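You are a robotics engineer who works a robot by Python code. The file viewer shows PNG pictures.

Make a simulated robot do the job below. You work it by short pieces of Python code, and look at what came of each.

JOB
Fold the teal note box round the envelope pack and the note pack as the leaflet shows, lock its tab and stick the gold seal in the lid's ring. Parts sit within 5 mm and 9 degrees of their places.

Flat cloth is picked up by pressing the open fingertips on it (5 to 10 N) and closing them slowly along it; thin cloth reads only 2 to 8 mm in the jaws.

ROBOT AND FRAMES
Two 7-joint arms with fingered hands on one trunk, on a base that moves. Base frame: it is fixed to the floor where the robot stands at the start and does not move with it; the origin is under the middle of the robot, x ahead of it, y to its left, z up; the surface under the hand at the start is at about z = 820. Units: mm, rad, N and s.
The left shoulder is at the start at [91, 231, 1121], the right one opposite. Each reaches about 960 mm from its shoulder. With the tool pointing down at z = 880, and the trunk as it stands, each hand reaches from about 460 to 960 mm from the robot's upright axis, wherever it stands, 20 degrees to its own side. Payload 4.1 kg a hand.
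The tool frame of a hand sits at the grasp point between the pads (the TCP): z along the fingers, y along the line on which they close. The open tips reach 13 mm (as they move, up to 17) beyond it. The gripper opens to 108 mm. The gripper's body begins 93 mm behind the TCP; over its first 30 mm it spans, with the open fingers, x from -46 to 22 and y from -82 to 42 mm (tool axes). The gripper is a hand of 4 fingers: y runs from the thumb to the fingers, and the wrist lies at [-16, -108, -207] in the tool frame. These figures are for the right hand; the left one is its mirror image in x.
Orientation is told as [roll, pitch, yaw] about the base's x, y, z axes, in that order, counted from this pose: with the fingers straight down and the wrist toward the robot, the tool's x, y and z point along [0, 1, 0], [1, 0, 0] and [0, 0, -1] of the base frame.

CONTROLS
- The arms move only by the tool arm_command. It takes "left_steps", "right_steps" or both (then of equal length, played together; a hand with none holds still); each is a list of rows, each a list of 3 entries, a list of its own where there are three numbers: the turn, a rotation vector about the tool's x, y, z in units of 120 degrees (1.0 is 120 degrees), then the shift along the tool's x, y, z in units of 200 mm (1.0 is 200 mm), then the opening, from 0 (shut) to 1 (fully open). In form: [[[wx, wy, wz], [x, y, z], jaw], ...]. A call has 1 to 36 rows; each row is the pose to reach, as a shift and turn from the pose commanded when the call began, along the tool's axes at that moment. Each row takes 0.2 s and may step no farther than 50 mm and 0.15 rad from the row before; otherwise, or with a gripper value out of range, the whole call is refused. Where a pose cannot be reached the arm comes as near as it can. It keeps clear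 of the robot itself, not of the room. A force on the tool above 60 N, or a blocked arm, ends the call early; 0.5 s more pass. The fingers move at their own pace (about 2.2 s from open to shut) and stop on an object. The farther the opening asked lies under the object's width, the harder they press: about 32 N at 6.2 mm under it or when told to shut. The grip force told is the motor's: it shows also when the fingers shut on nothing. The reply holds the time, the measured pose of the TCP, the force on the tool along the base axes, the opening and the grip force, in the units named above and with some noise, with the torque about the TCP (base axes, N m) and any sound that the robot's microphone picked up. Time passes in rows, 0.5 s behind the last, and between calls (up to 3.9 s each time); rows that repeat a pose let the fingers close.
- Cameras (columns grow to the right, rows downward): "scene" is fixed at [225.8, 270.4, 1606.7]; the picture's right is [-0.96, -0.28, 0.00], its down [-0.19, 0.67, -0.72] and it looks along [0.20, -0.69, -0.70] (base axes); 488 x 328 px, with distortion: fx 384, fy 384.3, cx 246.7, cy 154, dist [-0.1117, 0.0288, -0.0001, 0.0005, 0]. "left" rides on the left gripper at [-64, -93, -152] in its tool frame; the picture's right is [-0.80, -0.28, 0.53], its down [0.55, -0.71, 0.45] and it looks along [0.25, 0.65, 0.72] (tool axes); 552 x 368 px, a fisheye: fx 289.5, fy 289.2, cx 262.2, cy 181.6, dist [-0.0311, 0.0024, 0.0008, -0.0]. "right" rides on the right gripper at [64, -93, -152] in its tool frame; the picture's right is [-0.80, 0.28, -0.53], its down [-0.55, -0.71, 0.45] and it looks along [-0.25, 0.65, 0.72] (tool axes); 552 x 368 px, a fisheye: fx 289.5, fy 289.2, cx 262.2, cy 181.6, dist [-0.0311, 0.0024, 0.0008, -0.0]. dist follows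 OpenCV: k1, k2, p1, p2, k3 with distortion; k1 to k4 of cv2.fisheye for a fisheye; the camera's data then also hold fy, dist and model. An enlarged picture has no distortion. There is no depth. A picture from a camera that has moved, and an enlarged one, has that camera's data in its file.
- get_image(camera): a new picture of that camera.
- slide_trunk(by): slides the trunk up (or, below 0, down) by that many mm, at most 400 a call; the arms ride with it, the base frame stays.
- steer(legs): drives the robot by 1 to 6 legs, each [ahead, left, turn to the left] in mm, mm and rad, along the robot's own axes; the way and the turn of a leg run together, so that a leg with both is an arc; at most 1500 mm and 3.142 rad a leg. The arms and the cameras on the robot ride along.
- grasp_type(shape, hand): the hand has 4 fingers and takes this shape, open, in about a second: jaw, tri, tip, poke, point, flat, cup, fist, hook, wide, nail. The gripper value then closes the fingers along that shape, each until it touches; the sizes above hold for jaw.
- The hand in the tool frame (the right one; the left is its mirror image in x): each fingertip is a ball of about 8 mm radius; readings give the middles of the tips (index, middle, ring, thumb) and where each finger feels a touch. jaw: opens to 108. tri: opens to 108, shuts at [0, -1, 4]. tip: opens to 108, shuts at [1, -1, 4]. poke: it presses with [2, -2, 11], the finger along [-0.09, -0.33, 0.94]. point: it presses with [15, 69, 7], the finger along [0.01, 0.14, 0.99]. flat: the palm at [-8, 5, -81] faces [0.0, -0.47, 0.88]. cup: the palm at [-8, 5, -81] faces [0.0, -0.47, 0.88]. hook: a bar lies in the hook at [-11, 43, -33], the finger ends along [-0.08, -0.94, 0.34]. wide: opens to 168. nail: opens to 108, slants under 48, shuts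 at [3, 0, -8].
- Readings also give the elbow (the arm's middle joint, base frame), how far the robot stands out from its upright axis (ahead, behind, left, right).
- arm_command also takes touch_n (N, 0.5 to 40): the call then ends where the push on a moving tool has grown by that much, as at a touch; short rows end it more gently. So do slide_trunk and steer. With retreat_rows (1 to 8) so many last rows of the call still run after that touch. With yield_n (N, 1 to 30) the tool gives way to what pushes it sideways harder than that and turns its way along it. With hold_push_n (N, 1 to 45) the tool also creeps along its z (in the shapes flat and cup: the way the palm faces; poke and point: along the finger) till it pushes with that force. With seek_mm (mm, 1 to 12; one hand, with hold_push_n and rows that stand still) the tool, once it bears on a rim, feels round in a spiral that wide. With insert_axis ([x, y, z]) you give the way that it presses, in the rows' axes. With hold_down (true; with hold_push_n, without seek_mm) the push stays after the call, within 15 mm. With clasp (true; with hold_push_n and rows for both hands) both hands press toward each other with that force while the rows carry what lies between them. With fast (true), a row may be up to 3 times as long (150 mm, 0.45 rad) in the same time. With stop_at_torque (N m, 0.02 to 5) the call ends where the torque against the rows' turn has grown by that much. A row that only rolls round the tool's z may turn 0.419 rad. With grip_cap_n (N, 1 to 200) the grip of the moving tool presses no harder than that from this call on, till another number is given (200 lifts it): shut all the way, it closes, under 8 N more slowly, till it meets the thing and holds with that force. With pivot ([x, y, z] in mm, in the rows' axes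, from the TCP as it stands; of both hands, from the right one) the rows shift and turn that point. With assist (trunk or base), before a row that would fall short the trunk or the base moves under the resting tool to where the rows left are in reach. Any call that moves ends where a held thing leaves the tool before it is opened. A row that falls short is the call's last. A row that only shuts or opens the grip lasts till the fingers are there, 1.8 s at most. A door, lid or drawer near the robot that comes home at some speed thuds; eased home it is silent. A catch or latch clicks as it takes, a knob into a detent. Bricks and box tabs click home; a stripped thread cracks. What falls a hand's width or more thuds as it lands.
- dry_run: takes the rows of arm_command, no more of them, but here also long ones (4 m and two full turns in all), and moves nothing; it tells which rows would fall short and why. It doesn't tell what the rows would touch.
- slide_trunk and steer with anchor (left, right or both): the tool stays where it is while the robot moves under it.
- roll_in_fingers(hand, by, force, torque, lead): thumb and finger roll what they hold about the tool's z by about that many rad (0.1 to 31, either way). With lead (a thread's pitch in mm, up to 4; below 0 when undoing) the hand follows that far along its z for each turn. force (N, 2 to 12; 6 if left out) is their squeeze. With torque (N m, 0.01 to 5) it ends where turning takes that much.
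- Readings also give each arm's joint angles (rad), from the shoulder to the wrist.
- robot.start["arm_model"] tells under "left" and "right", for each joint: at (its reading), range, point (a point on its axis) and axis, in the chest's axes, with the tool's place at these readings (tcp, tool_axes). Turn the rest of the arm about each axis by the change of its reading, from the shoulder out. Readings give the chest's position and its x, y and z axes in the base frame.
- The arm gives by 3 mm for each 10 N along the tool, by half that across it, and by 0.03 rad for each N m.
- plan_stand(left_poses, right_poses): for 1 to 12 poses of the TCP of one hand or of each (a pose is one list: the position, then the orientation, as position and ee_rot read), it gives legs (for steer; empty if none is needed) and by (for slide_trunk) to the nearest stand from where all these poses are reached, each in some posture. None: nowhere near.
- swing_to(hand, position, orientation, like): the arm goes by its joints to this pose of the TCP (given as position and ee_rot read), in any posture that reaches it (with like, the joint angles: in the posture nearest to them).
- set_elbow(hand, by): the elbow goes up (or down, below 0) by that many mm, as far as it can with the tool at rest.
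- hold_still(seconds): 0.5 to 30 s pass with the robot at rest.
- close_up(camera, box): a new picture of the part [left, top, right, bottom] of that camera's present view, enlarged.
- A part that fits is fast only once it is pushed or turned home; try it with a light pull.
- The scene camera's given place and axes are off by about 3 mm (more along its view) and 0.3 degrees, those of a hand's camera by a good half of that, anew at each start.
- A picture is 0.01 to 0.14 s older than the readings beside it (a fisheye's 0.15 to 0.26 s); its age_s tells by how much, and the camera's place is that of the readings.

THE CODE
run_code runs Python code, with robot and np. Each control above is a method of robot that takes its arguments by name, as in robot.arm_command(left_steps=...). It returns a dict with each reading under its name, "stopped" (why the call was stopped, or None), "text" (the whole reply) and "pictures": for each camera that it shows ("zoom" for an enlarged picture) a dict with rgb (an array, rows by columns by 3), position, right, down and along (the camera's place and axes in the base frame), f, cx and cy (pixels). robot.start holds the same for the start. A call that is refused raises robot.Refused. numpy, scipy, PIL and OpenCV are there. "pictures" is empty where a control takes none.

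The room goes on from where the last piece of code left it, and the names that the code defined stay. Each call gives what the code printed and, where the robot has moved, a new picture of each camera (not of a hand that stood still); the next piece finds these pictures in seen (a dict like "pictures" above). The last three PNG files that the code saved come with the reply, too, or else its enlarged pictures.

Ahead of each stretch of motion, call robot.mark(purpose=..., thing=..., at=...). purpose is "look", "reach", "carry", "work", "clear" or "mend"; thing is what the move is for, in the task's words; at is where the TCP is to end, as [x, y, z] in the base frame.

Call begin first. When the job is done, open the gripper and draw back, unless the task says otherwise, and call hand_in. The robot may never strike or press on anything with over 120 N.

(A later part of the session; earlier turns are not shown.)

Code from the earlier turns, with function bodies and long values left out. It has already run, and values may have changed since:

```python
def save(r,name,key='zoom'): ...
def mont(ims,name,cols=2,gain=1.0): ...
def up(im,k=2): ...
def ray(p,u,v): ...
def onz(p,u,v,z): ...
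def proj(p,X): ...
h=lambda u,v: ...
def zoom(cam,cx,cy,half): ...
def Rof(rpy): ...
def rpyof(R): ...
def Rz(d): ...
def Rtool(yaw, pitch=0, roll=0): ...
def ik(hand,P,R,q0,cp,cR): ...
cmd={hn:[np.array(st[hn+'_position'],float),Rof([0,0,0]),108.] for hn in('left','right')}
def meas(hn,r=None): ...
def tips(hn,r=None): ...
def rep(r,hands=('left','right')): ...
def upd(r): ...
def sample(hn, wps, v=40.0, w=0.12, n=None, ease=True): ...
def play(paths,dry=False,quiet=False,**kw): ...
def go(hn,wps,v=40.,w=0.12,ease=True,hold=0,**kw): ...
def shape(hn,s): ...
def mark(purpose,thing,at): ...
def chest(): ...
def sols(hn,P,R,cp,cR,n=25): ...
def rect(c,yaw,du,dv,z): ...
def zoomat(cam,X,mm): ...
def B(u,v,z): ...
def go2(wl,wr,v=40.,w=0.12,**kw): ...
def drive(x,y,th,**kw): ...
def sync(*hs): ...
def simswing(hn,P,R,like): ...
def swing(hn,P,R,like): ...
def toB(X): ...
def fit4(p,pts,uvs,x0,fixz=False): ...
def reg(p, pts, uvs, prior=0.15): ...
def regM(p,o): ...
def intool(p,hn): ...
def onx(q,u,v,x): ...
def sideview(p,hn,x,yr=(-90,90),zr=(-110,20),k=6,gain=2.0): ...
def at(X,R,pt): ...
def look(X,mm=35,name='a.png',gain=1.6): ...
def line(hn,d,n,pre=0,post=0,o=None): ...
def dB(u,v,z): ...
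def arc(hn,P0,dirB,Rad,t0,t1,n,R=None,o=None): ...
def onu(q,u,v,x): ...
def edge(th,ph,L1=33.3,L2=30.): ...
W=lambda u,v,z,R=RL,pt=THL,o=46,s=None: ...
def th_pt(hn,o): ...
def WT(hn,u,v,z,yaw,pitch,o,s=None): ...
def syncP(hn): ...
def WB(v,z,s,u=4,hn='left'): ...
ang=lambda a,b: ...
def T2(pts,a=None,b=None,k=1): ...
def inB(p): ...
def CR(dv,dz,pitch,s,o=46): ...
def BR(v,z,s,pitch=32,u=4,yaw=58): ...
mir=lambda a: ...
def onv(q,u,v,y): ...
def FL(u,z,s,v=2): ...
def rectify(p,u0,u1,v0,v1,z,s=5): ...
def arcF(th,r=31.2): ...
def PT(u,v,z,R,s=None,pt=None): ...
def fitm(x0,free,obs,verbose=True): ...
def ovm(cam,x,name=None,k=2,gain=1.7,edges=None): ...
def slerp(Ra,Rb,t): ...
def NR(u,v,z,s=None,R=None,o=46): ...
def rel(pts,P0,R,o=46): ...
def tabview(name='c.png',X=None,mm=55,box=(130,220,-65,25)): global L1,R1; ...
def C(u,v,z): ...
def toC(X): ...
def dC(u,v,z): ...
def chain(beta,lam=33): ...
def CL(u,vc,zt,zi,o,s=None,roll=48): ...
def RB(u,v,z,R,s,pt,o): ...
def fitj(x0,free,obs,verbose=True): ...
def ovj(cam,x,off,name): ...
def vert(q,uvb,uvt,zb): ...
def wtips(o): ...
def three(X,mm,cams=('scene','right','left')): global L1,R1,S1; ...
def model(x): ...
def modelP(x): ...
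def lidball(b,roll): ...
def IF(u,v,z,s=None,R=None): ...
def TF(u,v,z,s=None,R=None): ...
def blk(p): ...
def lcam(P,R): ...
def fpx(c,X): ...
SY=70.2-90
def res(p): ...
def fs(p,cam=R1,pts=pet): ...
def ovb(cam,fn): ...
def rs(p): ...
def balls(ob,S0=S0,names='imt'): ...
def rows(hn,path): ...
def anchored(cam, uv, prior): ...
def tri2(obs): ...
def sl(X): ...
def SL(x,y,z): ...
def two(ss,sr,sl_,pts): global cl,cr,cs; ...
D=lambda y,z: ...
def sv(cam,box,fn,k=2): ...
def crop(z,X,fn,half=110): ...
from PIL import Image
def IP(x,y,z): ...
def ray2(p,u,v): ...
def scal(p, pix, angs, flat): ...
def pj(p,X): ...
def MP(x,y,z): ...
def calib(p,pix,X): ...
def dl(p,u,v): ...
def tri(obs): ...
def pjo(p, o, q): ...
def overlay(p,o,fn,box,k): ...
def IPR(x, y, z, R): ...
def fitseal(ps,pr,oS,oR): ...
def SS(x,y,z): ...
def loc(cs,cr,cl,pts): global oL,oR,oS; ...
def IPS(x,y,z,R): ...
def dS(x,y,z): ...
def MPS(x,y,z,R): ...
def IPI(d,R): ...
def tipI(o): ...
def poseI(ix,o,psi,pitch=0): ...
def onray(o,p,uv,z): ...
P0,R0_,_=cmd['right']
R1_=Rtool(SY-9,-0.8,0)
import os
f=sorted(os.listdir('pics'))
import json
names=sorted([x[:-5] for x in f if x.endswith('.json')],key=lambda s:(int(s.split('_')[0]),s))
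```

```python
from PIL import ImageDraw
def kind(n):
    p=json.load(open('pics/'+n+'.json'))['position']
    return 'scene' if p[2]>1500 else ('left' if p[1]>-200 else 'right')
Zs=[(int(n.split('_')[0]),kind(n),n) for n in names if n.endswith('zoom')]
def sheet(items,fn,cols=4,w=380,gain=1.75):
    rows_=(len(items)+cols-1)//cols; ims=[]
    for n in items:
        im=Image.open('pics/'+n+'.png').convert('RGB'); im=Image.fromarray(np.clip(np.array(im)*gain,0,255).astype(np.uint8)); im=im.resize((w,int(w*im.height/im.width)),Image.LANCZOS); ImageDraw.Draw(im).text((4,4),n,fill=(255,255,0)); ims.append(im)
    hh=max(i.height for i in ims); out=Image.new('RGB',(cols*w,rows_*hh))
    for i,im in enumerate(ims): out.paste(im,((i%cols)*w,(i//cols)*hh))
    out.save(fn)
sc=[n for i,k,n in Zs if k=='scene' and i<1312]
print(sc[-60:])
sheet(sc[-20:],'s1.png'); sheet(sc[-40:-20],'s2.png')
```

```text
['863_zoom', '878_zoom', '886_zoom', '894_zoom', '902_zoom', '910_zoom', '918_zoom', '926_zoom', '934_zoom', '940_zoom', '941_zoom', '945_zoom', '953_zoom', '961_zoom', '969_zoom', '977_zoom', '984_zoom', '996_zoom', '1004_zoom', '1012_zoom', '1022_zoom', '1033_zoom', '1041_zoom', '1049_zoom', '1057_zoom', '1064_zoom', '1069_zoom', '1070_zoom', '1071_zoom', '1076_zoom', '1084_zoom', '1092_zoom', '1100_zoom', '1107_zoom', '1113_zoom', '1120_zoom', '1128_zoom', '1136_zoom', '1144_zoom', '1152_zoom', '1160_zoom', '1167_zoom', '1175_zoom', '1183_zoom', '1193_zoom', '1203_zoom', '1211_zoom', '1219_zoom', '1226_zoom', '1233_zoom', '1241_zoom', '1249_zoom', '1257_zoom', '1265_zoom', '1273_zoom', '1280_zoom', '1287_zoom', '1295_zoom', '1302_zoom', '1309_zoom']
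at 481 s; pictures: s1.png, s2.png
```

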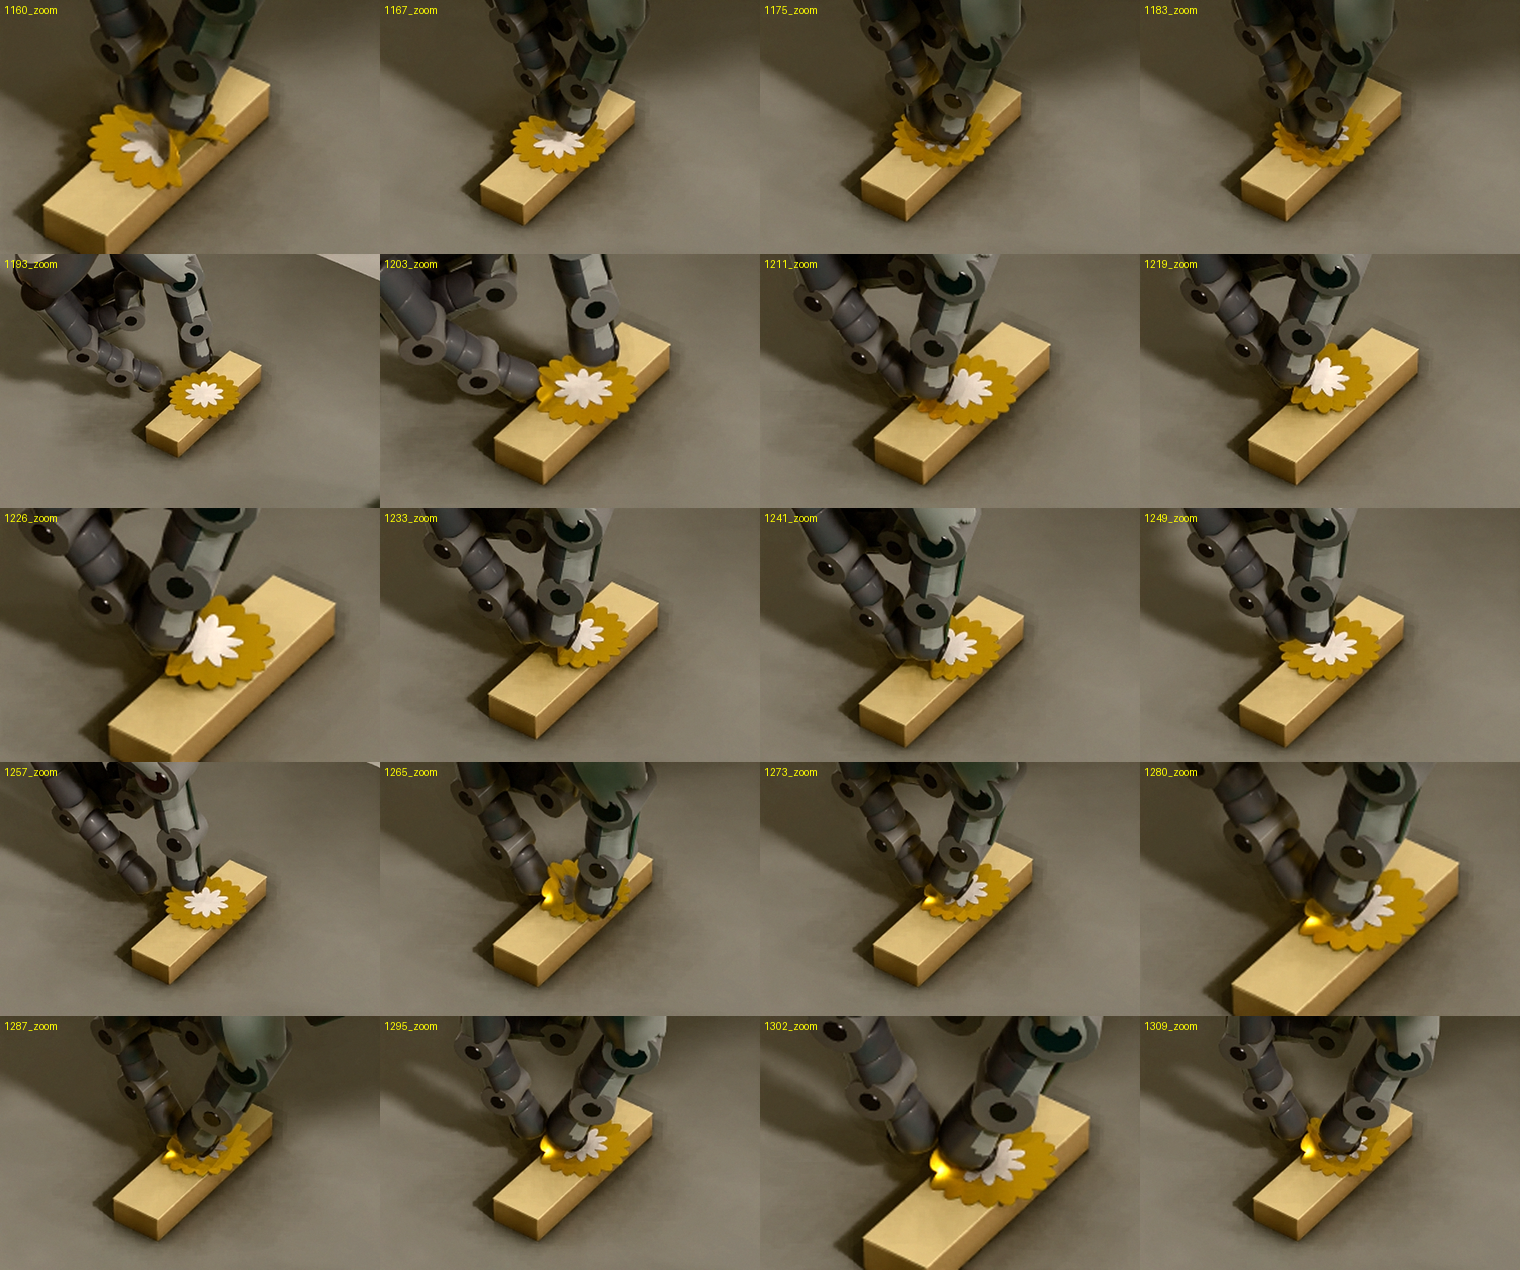

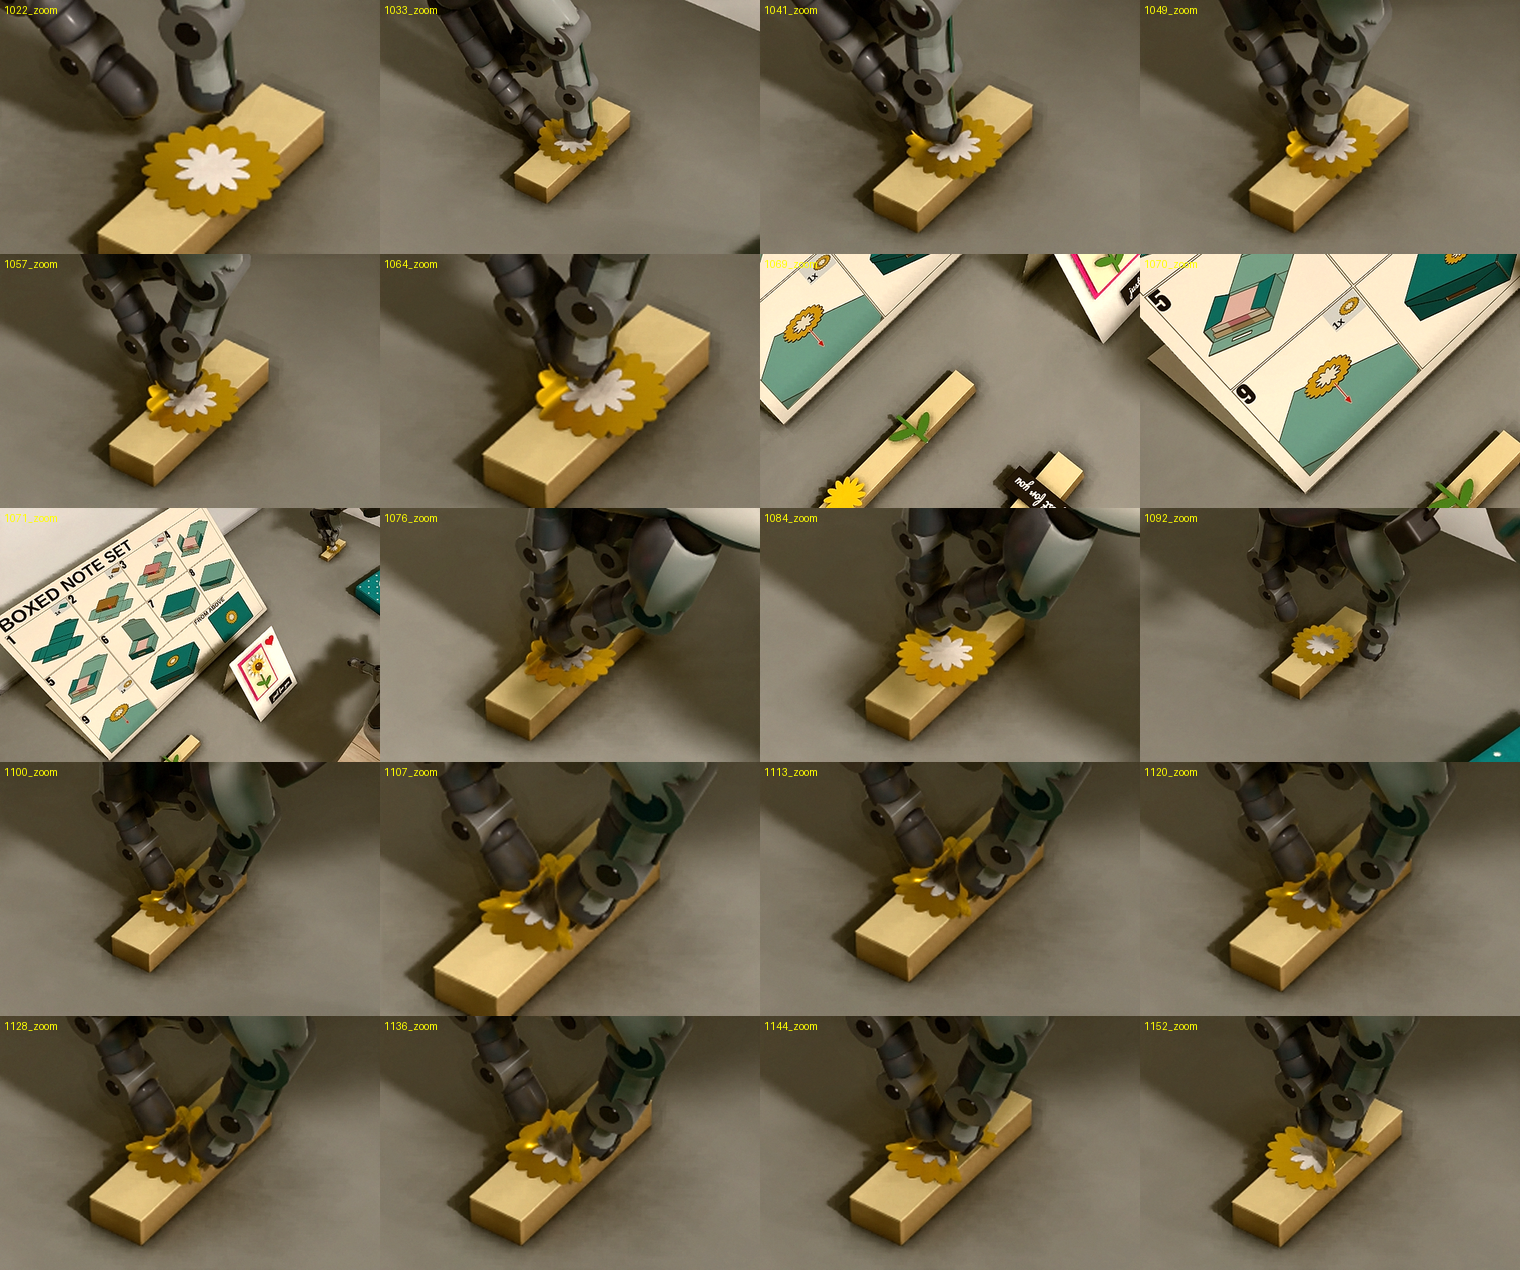

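```python
def trip(i): return [n for j,k,n in Zs if i<=j<=i+5][:3]
sheet(trip(1203)+trip(1211)+trip(1219),'s1.png',cols=3,w=520)
sheet(trip(1041)+trip(1049)+trip(1057),'s2.png',cols=3,w=520)
for i in (1203,1211,1219,1226,1233,1241,1249,1033,1041,1049,1057):
    for n in trip(i):
        if kind(n)=='right': print(n,json.load(open('pics/'+n+'.json'))['position'])
```

```text
1205_zoom [450.6, -532.6, 1026.3]
1213_zoom [441.0, -512.4, 1013.7]
1221_zoom [437.5, -514.7, 1019.9]
1228_zoom [437.5, -514.7, 1019.9]
1235_zoom [437.6, -514.6, 1019.9]
1243_zoom [438.0, -514.4, 1019.6]
1251_zoom [438.5, -512.8, 1028.9]
1035_zoom [493.5, -533.8, 1020.5]
1043_zoom [496.3, -535.7, 1020.3]
1051_zoom [439.1, -513.6, 1011.0]
1059_zoom [439.9, -515.2, 1014.9]
at 481 s; pictures: s1.png, s2.png
```

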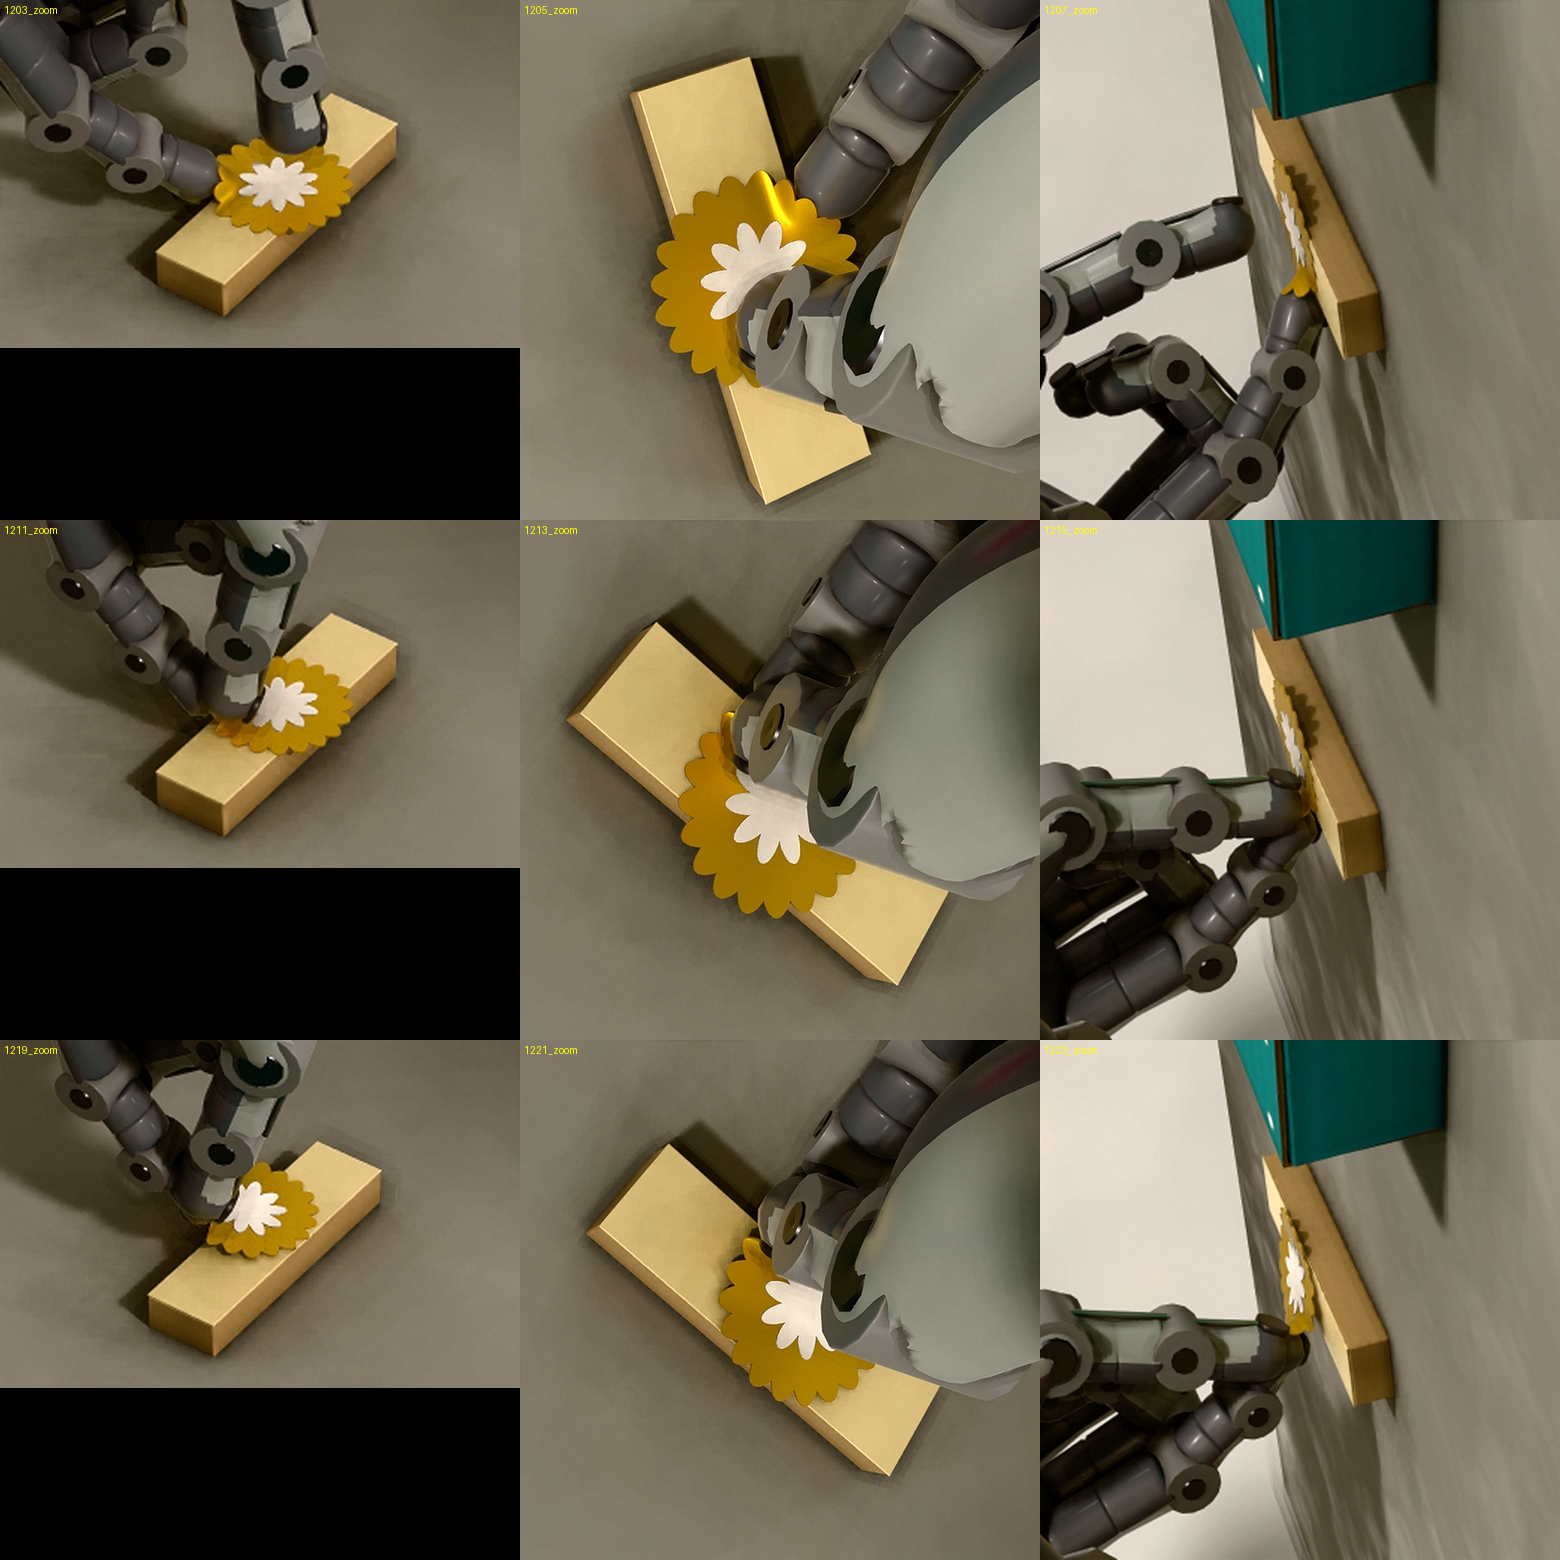

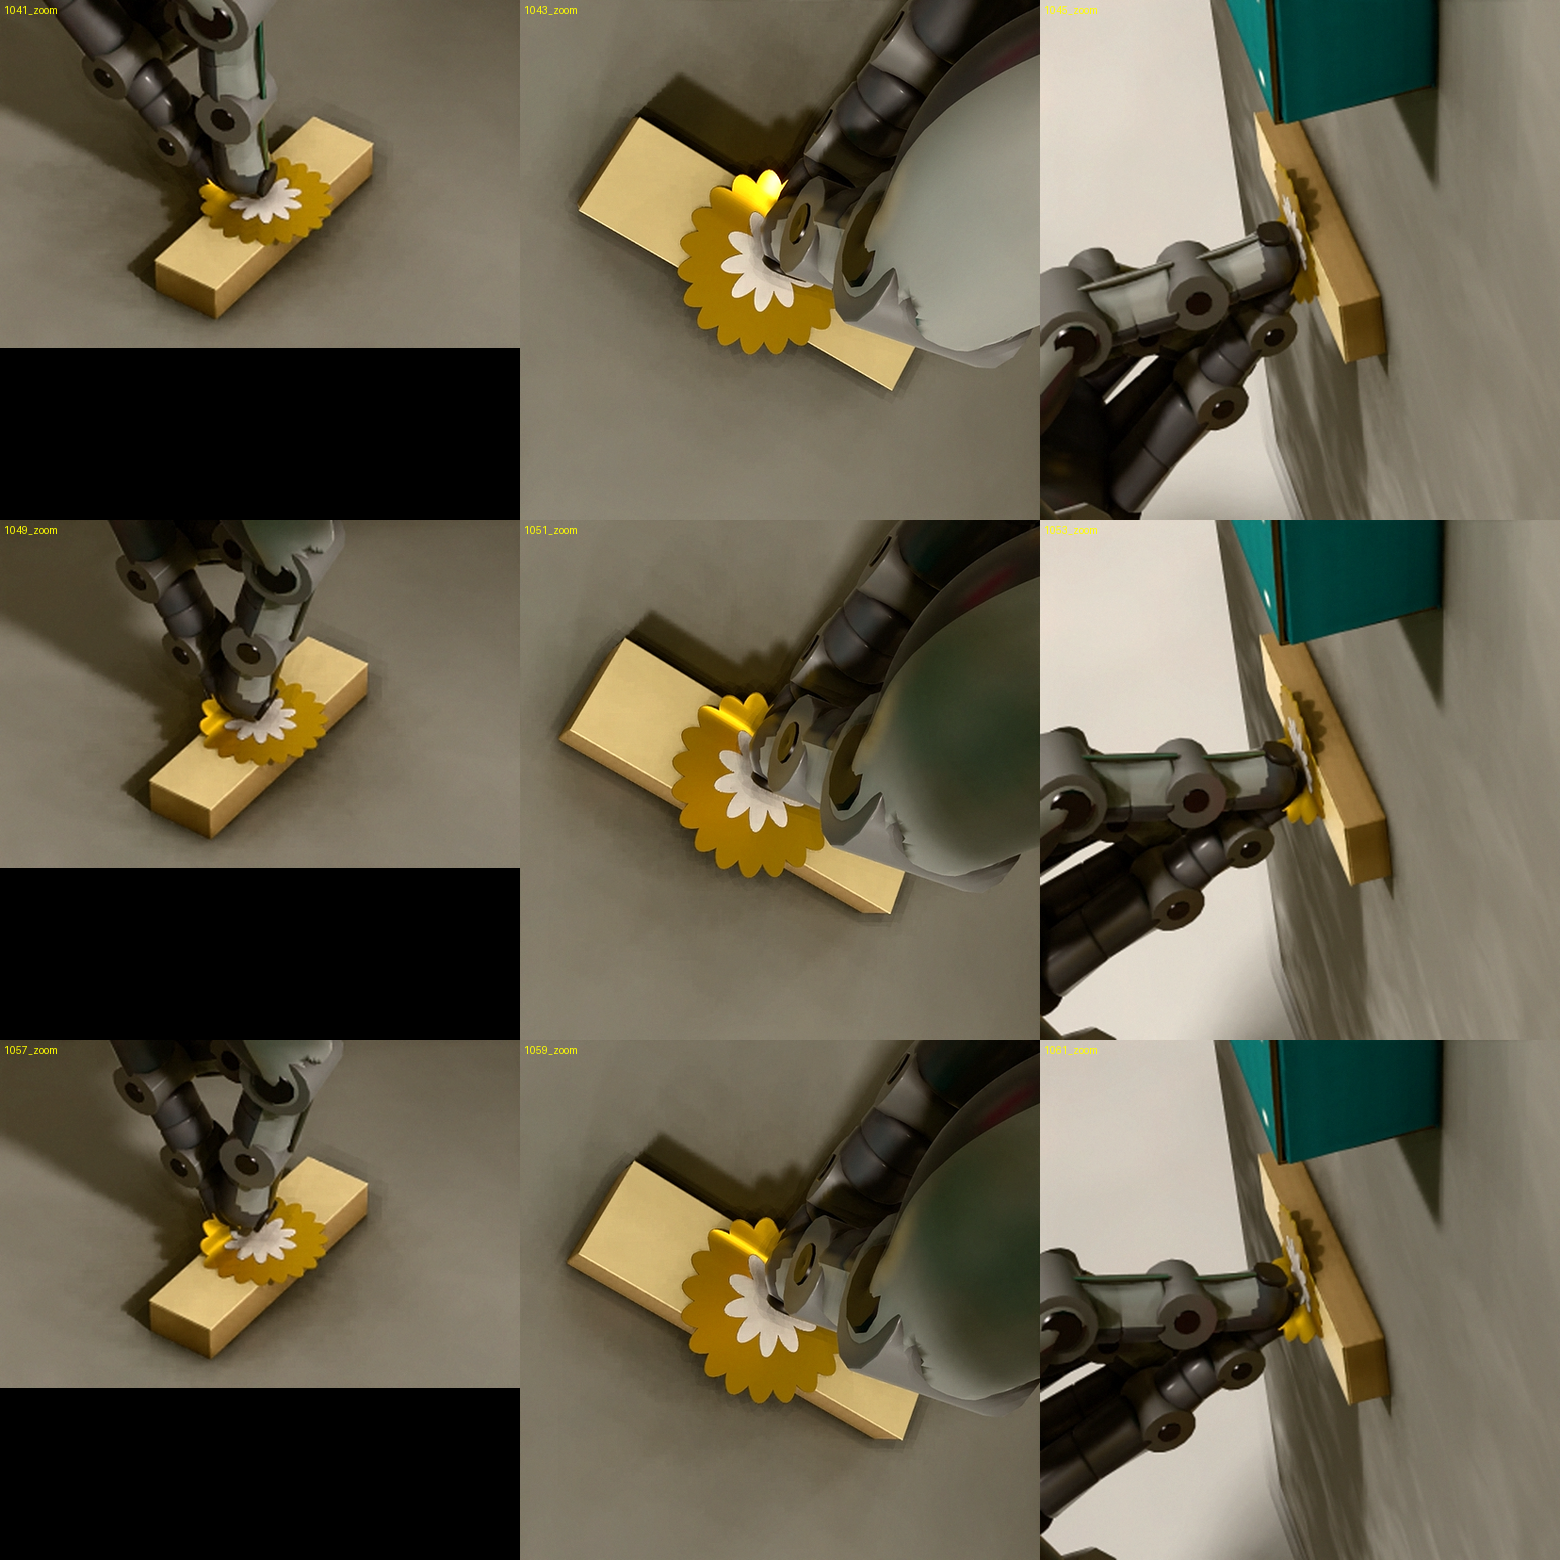

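```python
sheet(trip(1226)+trip(1233)+trip(1241)+trip(1249),'s1.png',cols=3,w=480)
sheet(trip(1107)+trip(1128)+trip(1144)+trip(1160),'s2.png',cols=3,w=480)
sheet([n for i,k,n in Zs if k=='scene' and 770<i<1022][-24:],'s3.png',cols=4,w=380)
```

```text
at 481 s; pictures: s1.png, s2.png, s3.png
```

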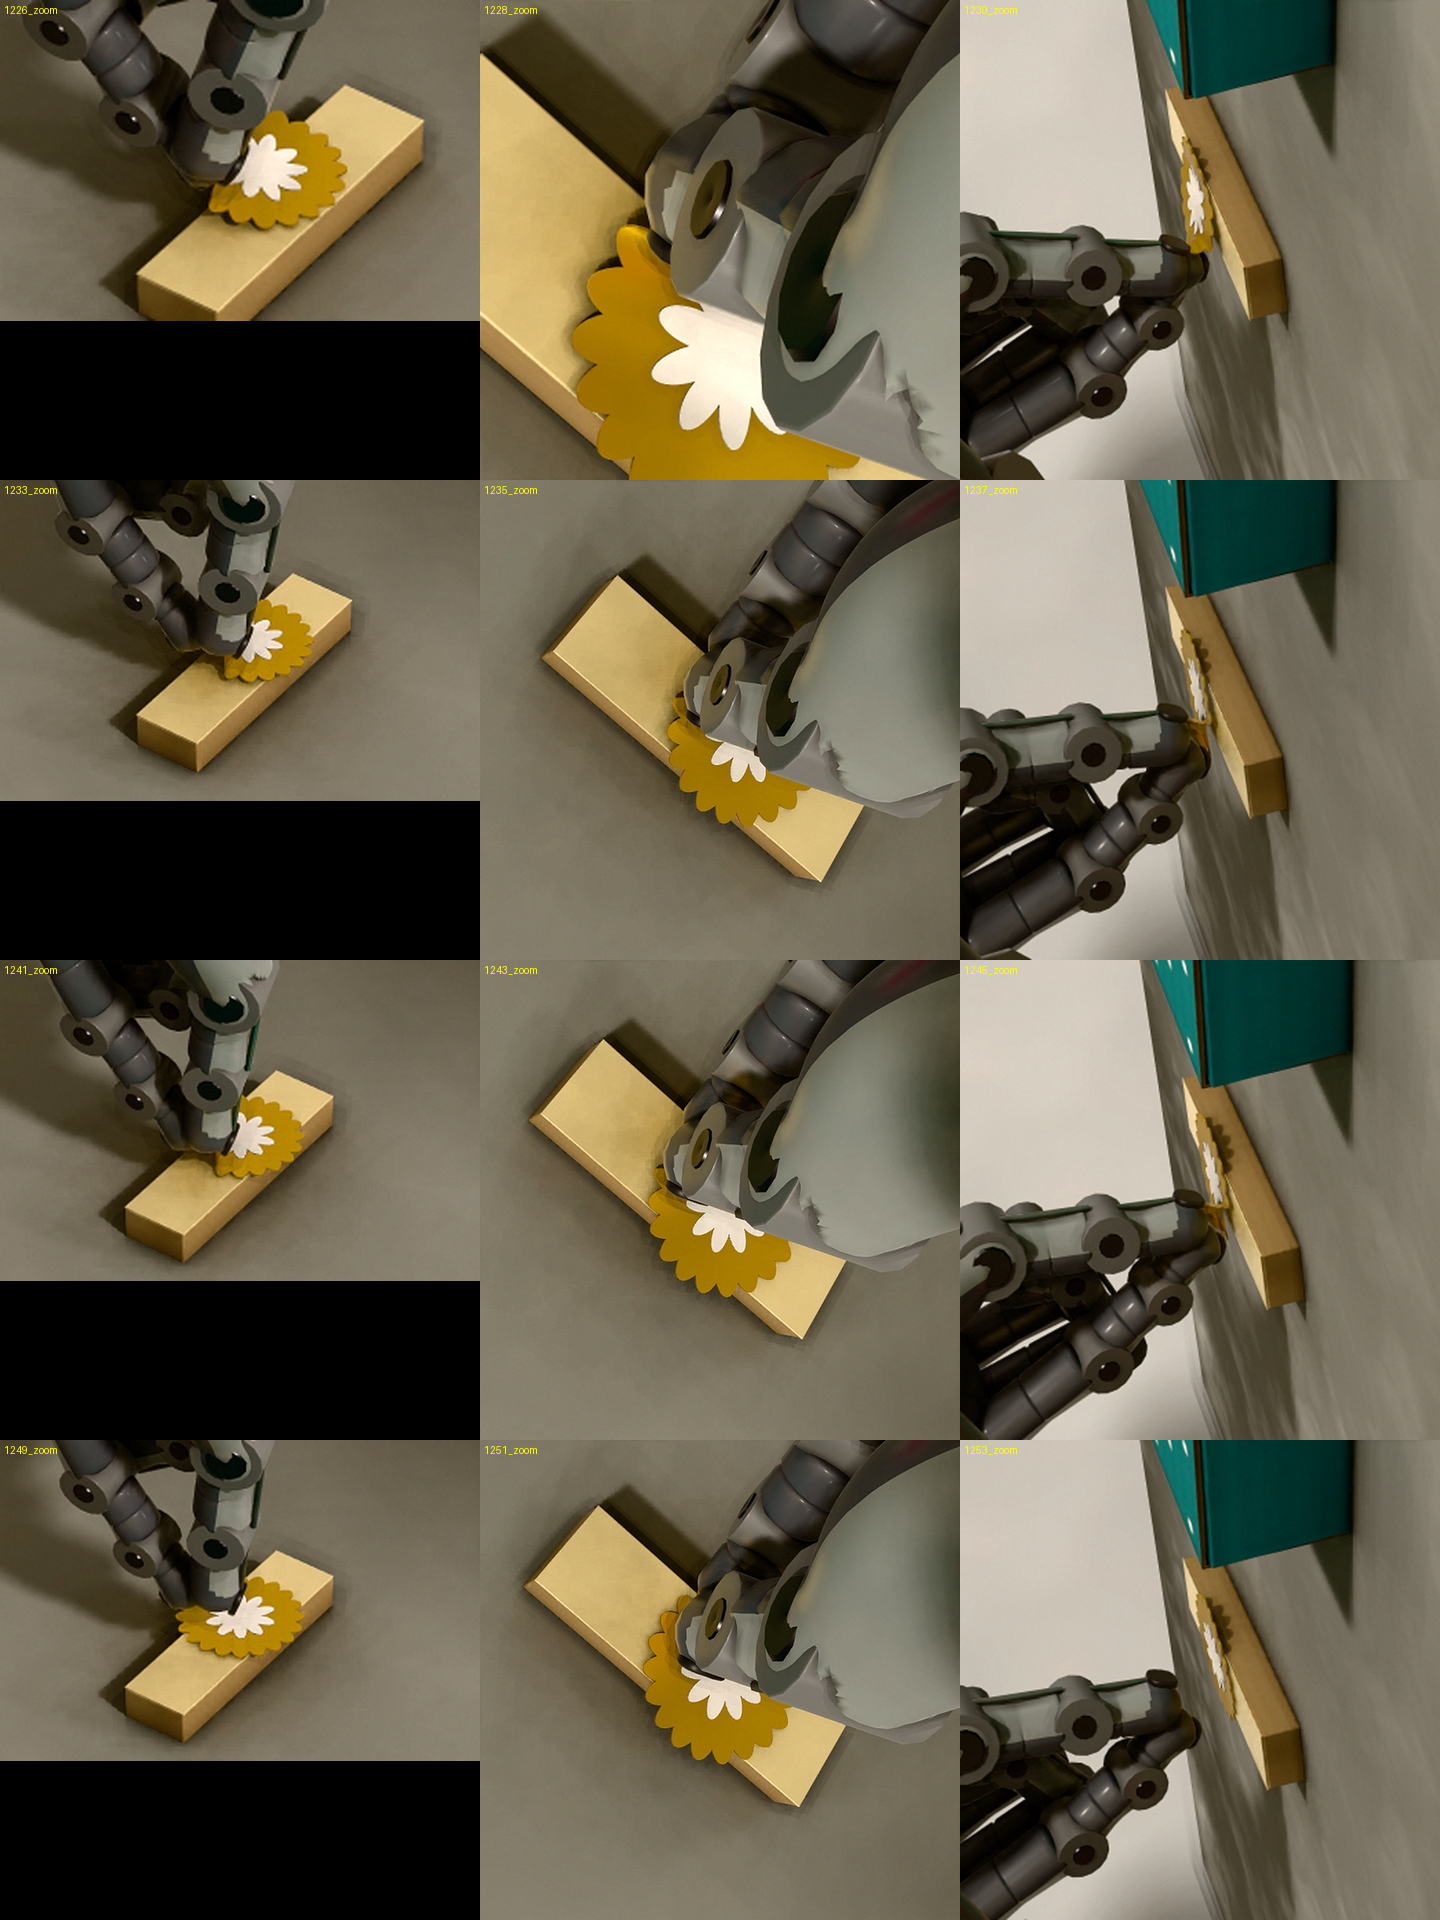

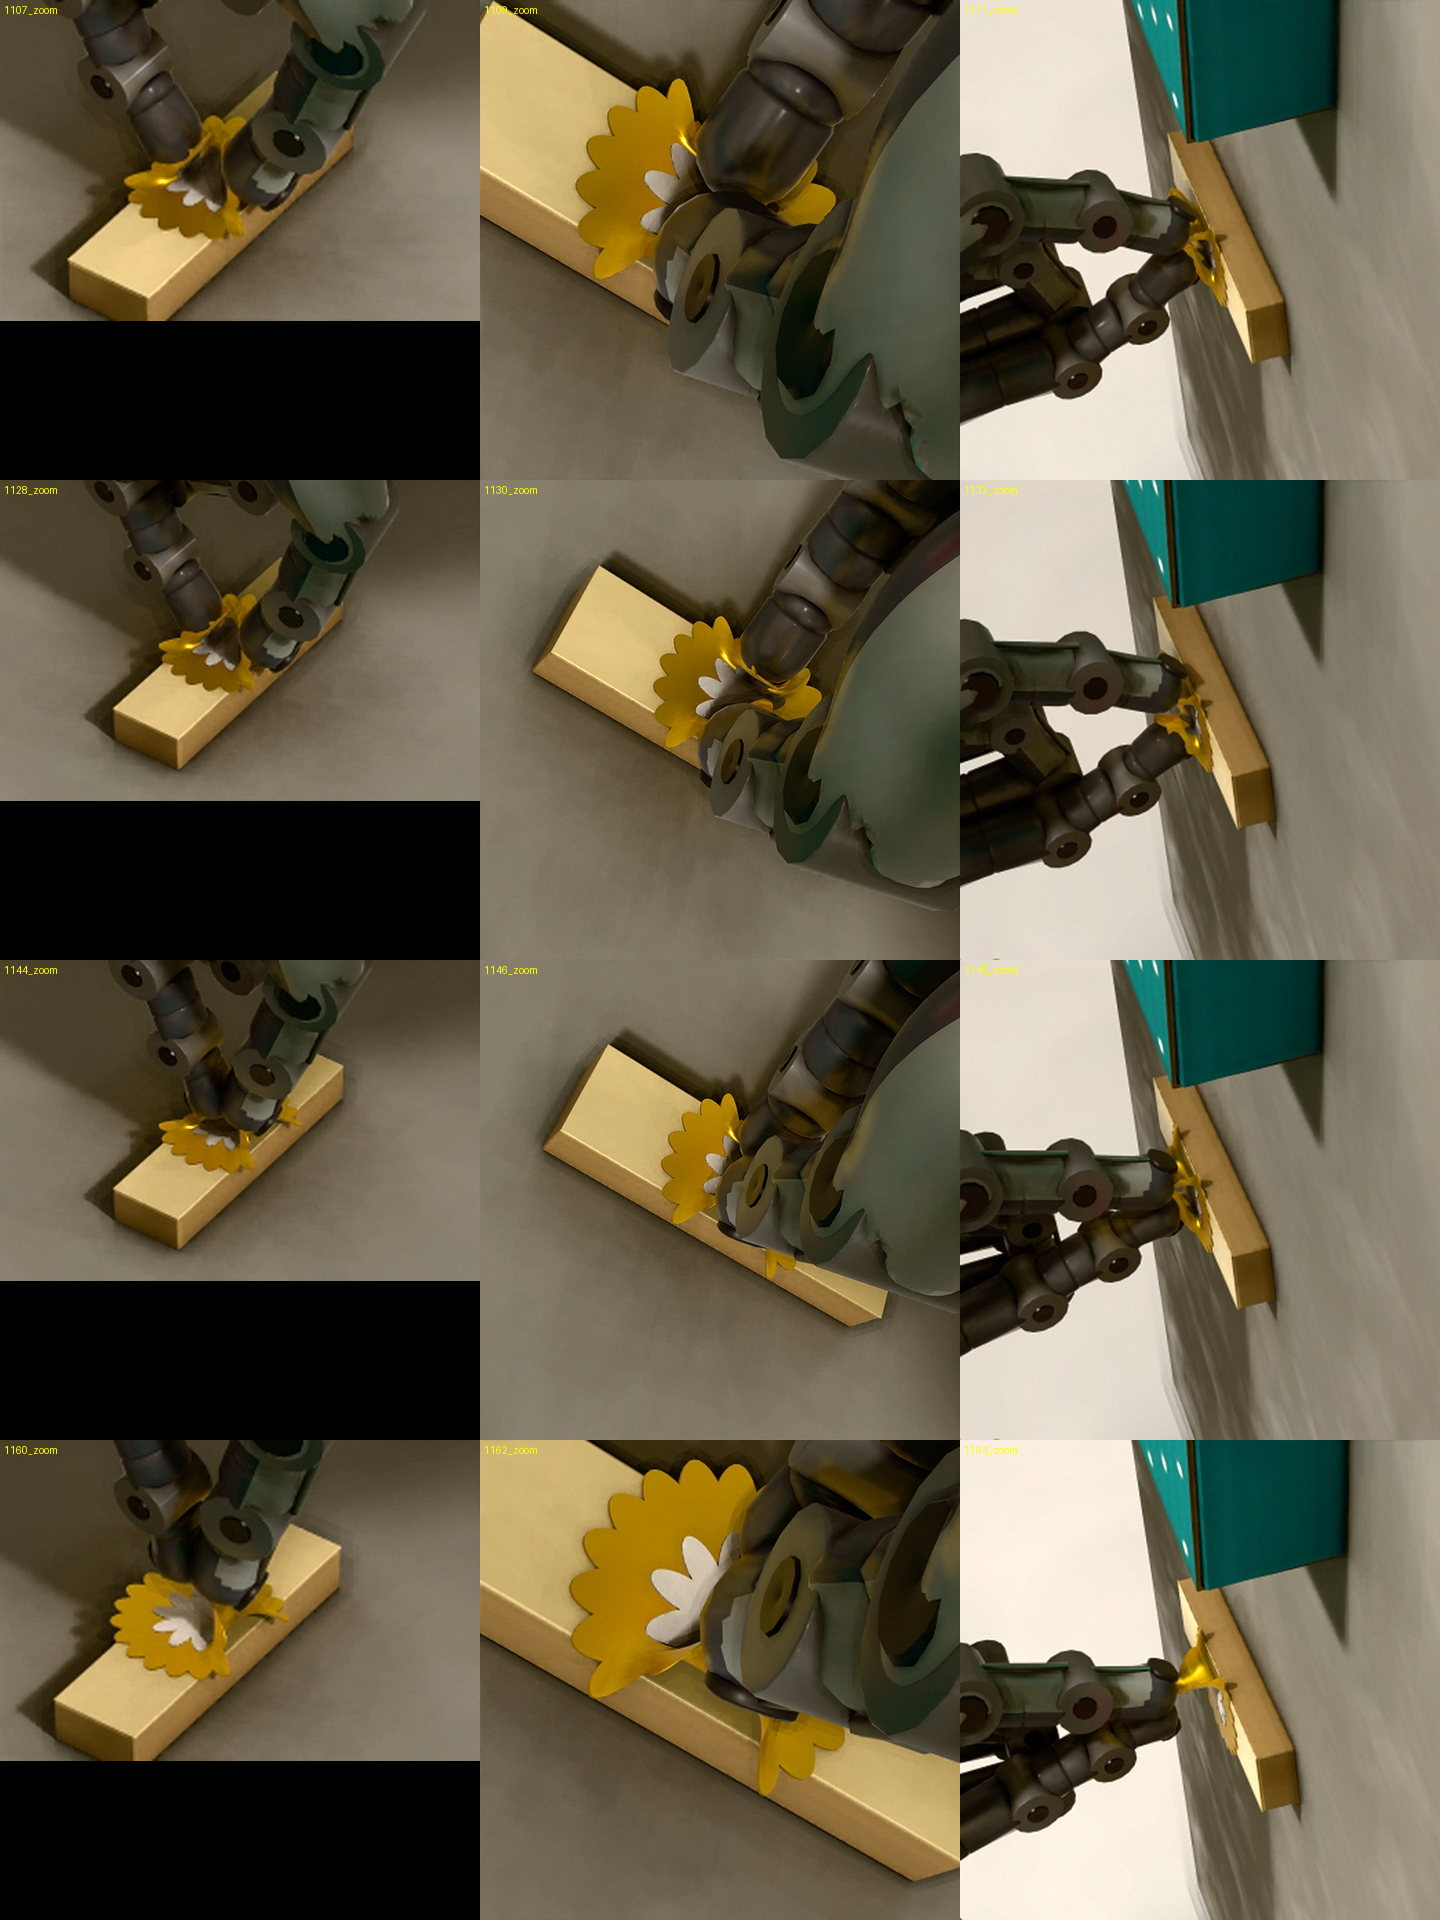

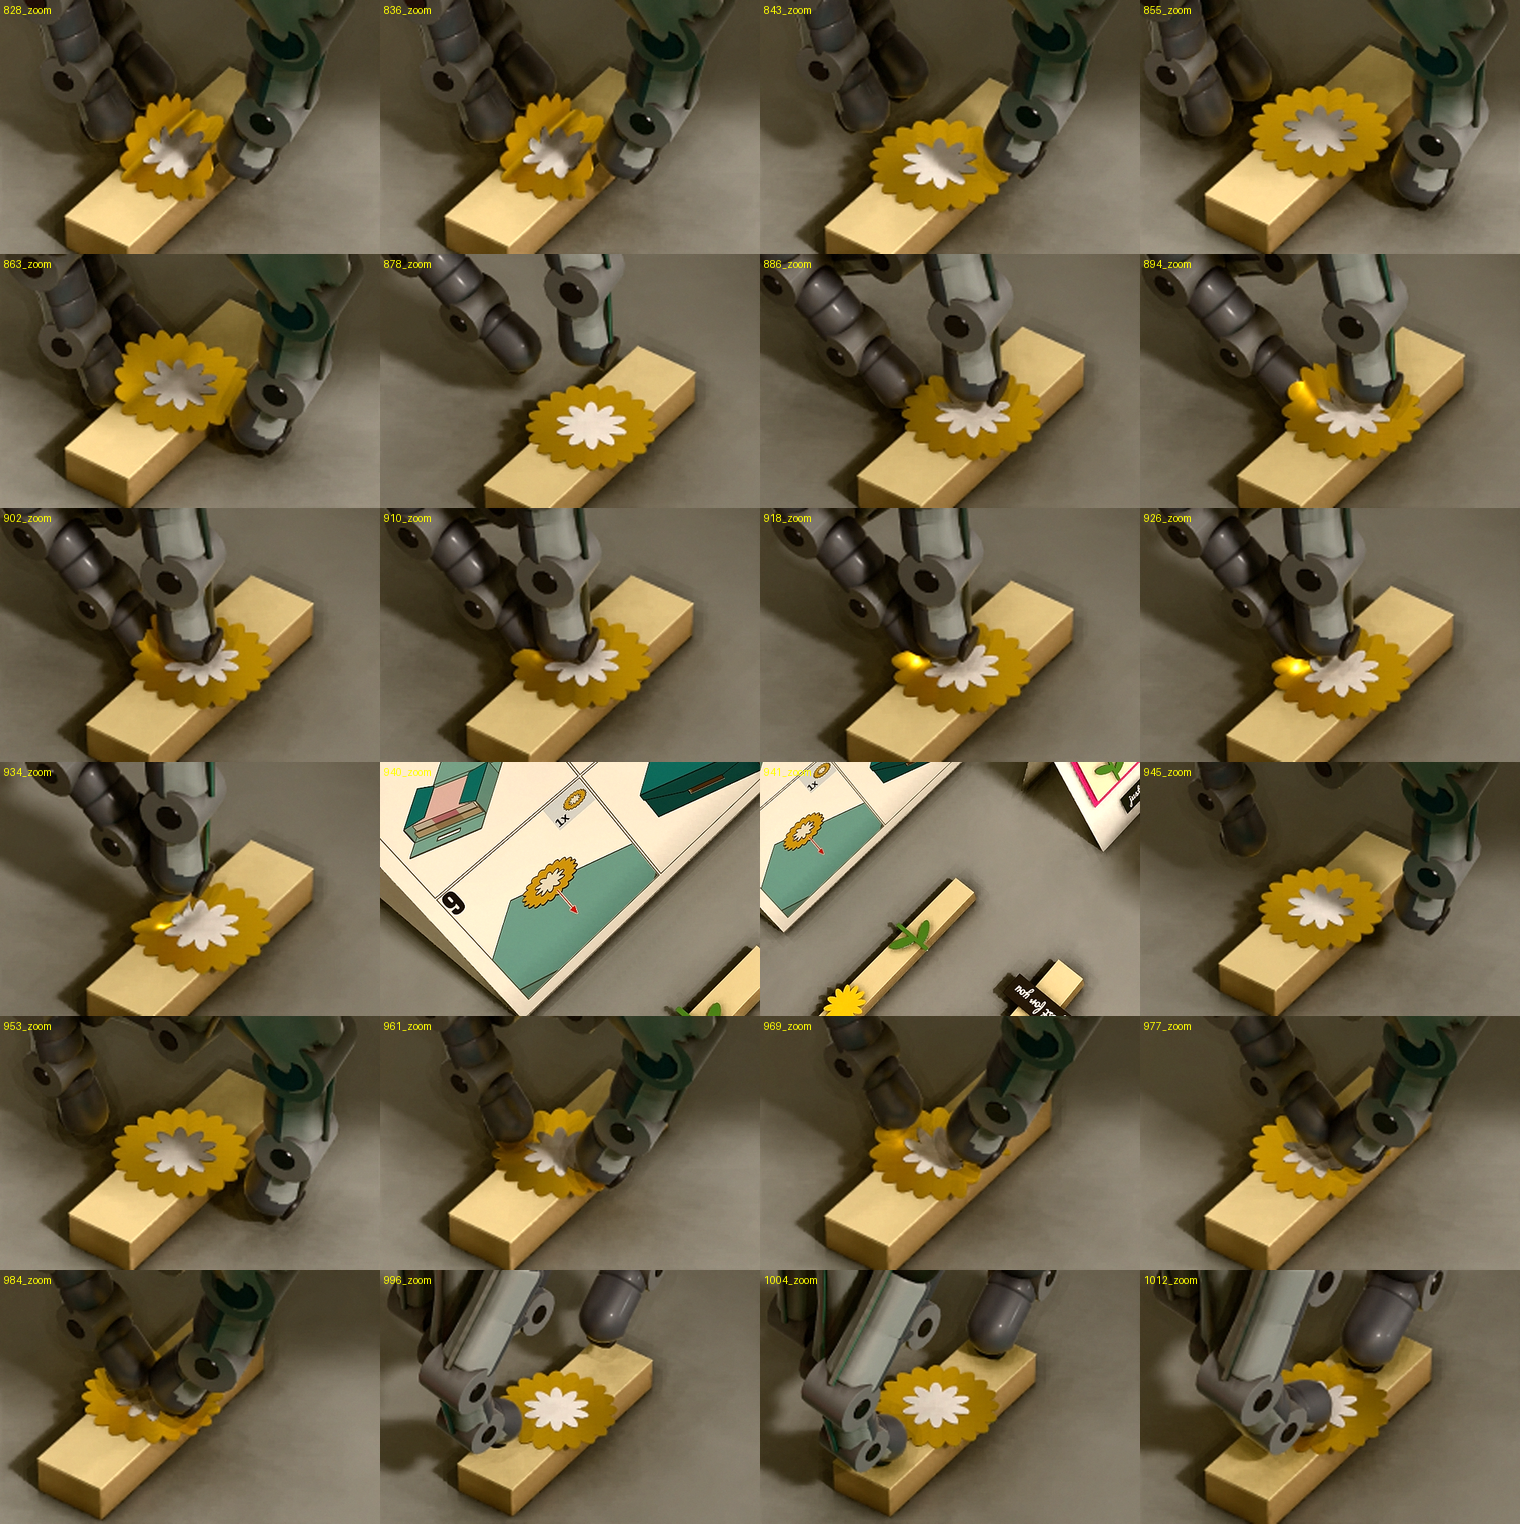

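```python
OFF=np.array([2.4,-0.7,-0.5])
P0,R0_,_=cmd['right']
seq=[((-3,30.5,2.5),43,-8,-4),((-3.3,31,2.5),43,-6,-10),((-3.5,31.5,2.5),41,-4,-17),((-3.5,32,2.3),35,-1,-24),((-3.5,32,2),28,2,-30),((-3.5,31.5,1.7),21,4,-34),((-3.5,31,1.5),14,5,-35),((-3.5,30,1.2),14,5,-35)]
path=[(P0,R0_,43)]+[poseI(*s) for s in seq]; path+=[path[-1]]*3
play({'right':path},dry=True)
mark('mend','gold seal',path[-1][0])
r=play({'right':path},touch_n=None) if False else play({'right':path})
three(SS(-2,12,3),45)
```

```text
every row is in reach
right fingertips at the last pose, as now bent (base frame): [[506.0, -617.0, 828.0], [519.0, -631.0, 899.0], [518.0, -649.0, 906.0], [466.0, -610.0, 857.0]]
t 484.6 stopped None
right [492.5, -613.6, 843.7] rot [ -0.3  34.5 -14.4] F [-0.3, 0.7, 1.0] T [0.0, -0.01, -0.01] open 14.6 grip 0.2
   tips [[1.2, 14.6, 3.5], [-9.5, -4.4, -51.2], [-26.7, -7.9, -59.8], [0.9, -15.9, 3.3]] cmd-meas [-3.1  0.6  2.5]
  > left_mean force: [-0.23, -0.04, 0.01]
  > right_mean force: [-0.03, 0.14, 0.04]
  > right joints allow a turn about the tool's z of: [0.175, -0.175]
at 485 s; pictures: scene, right, a.png, b.png, c.png
```

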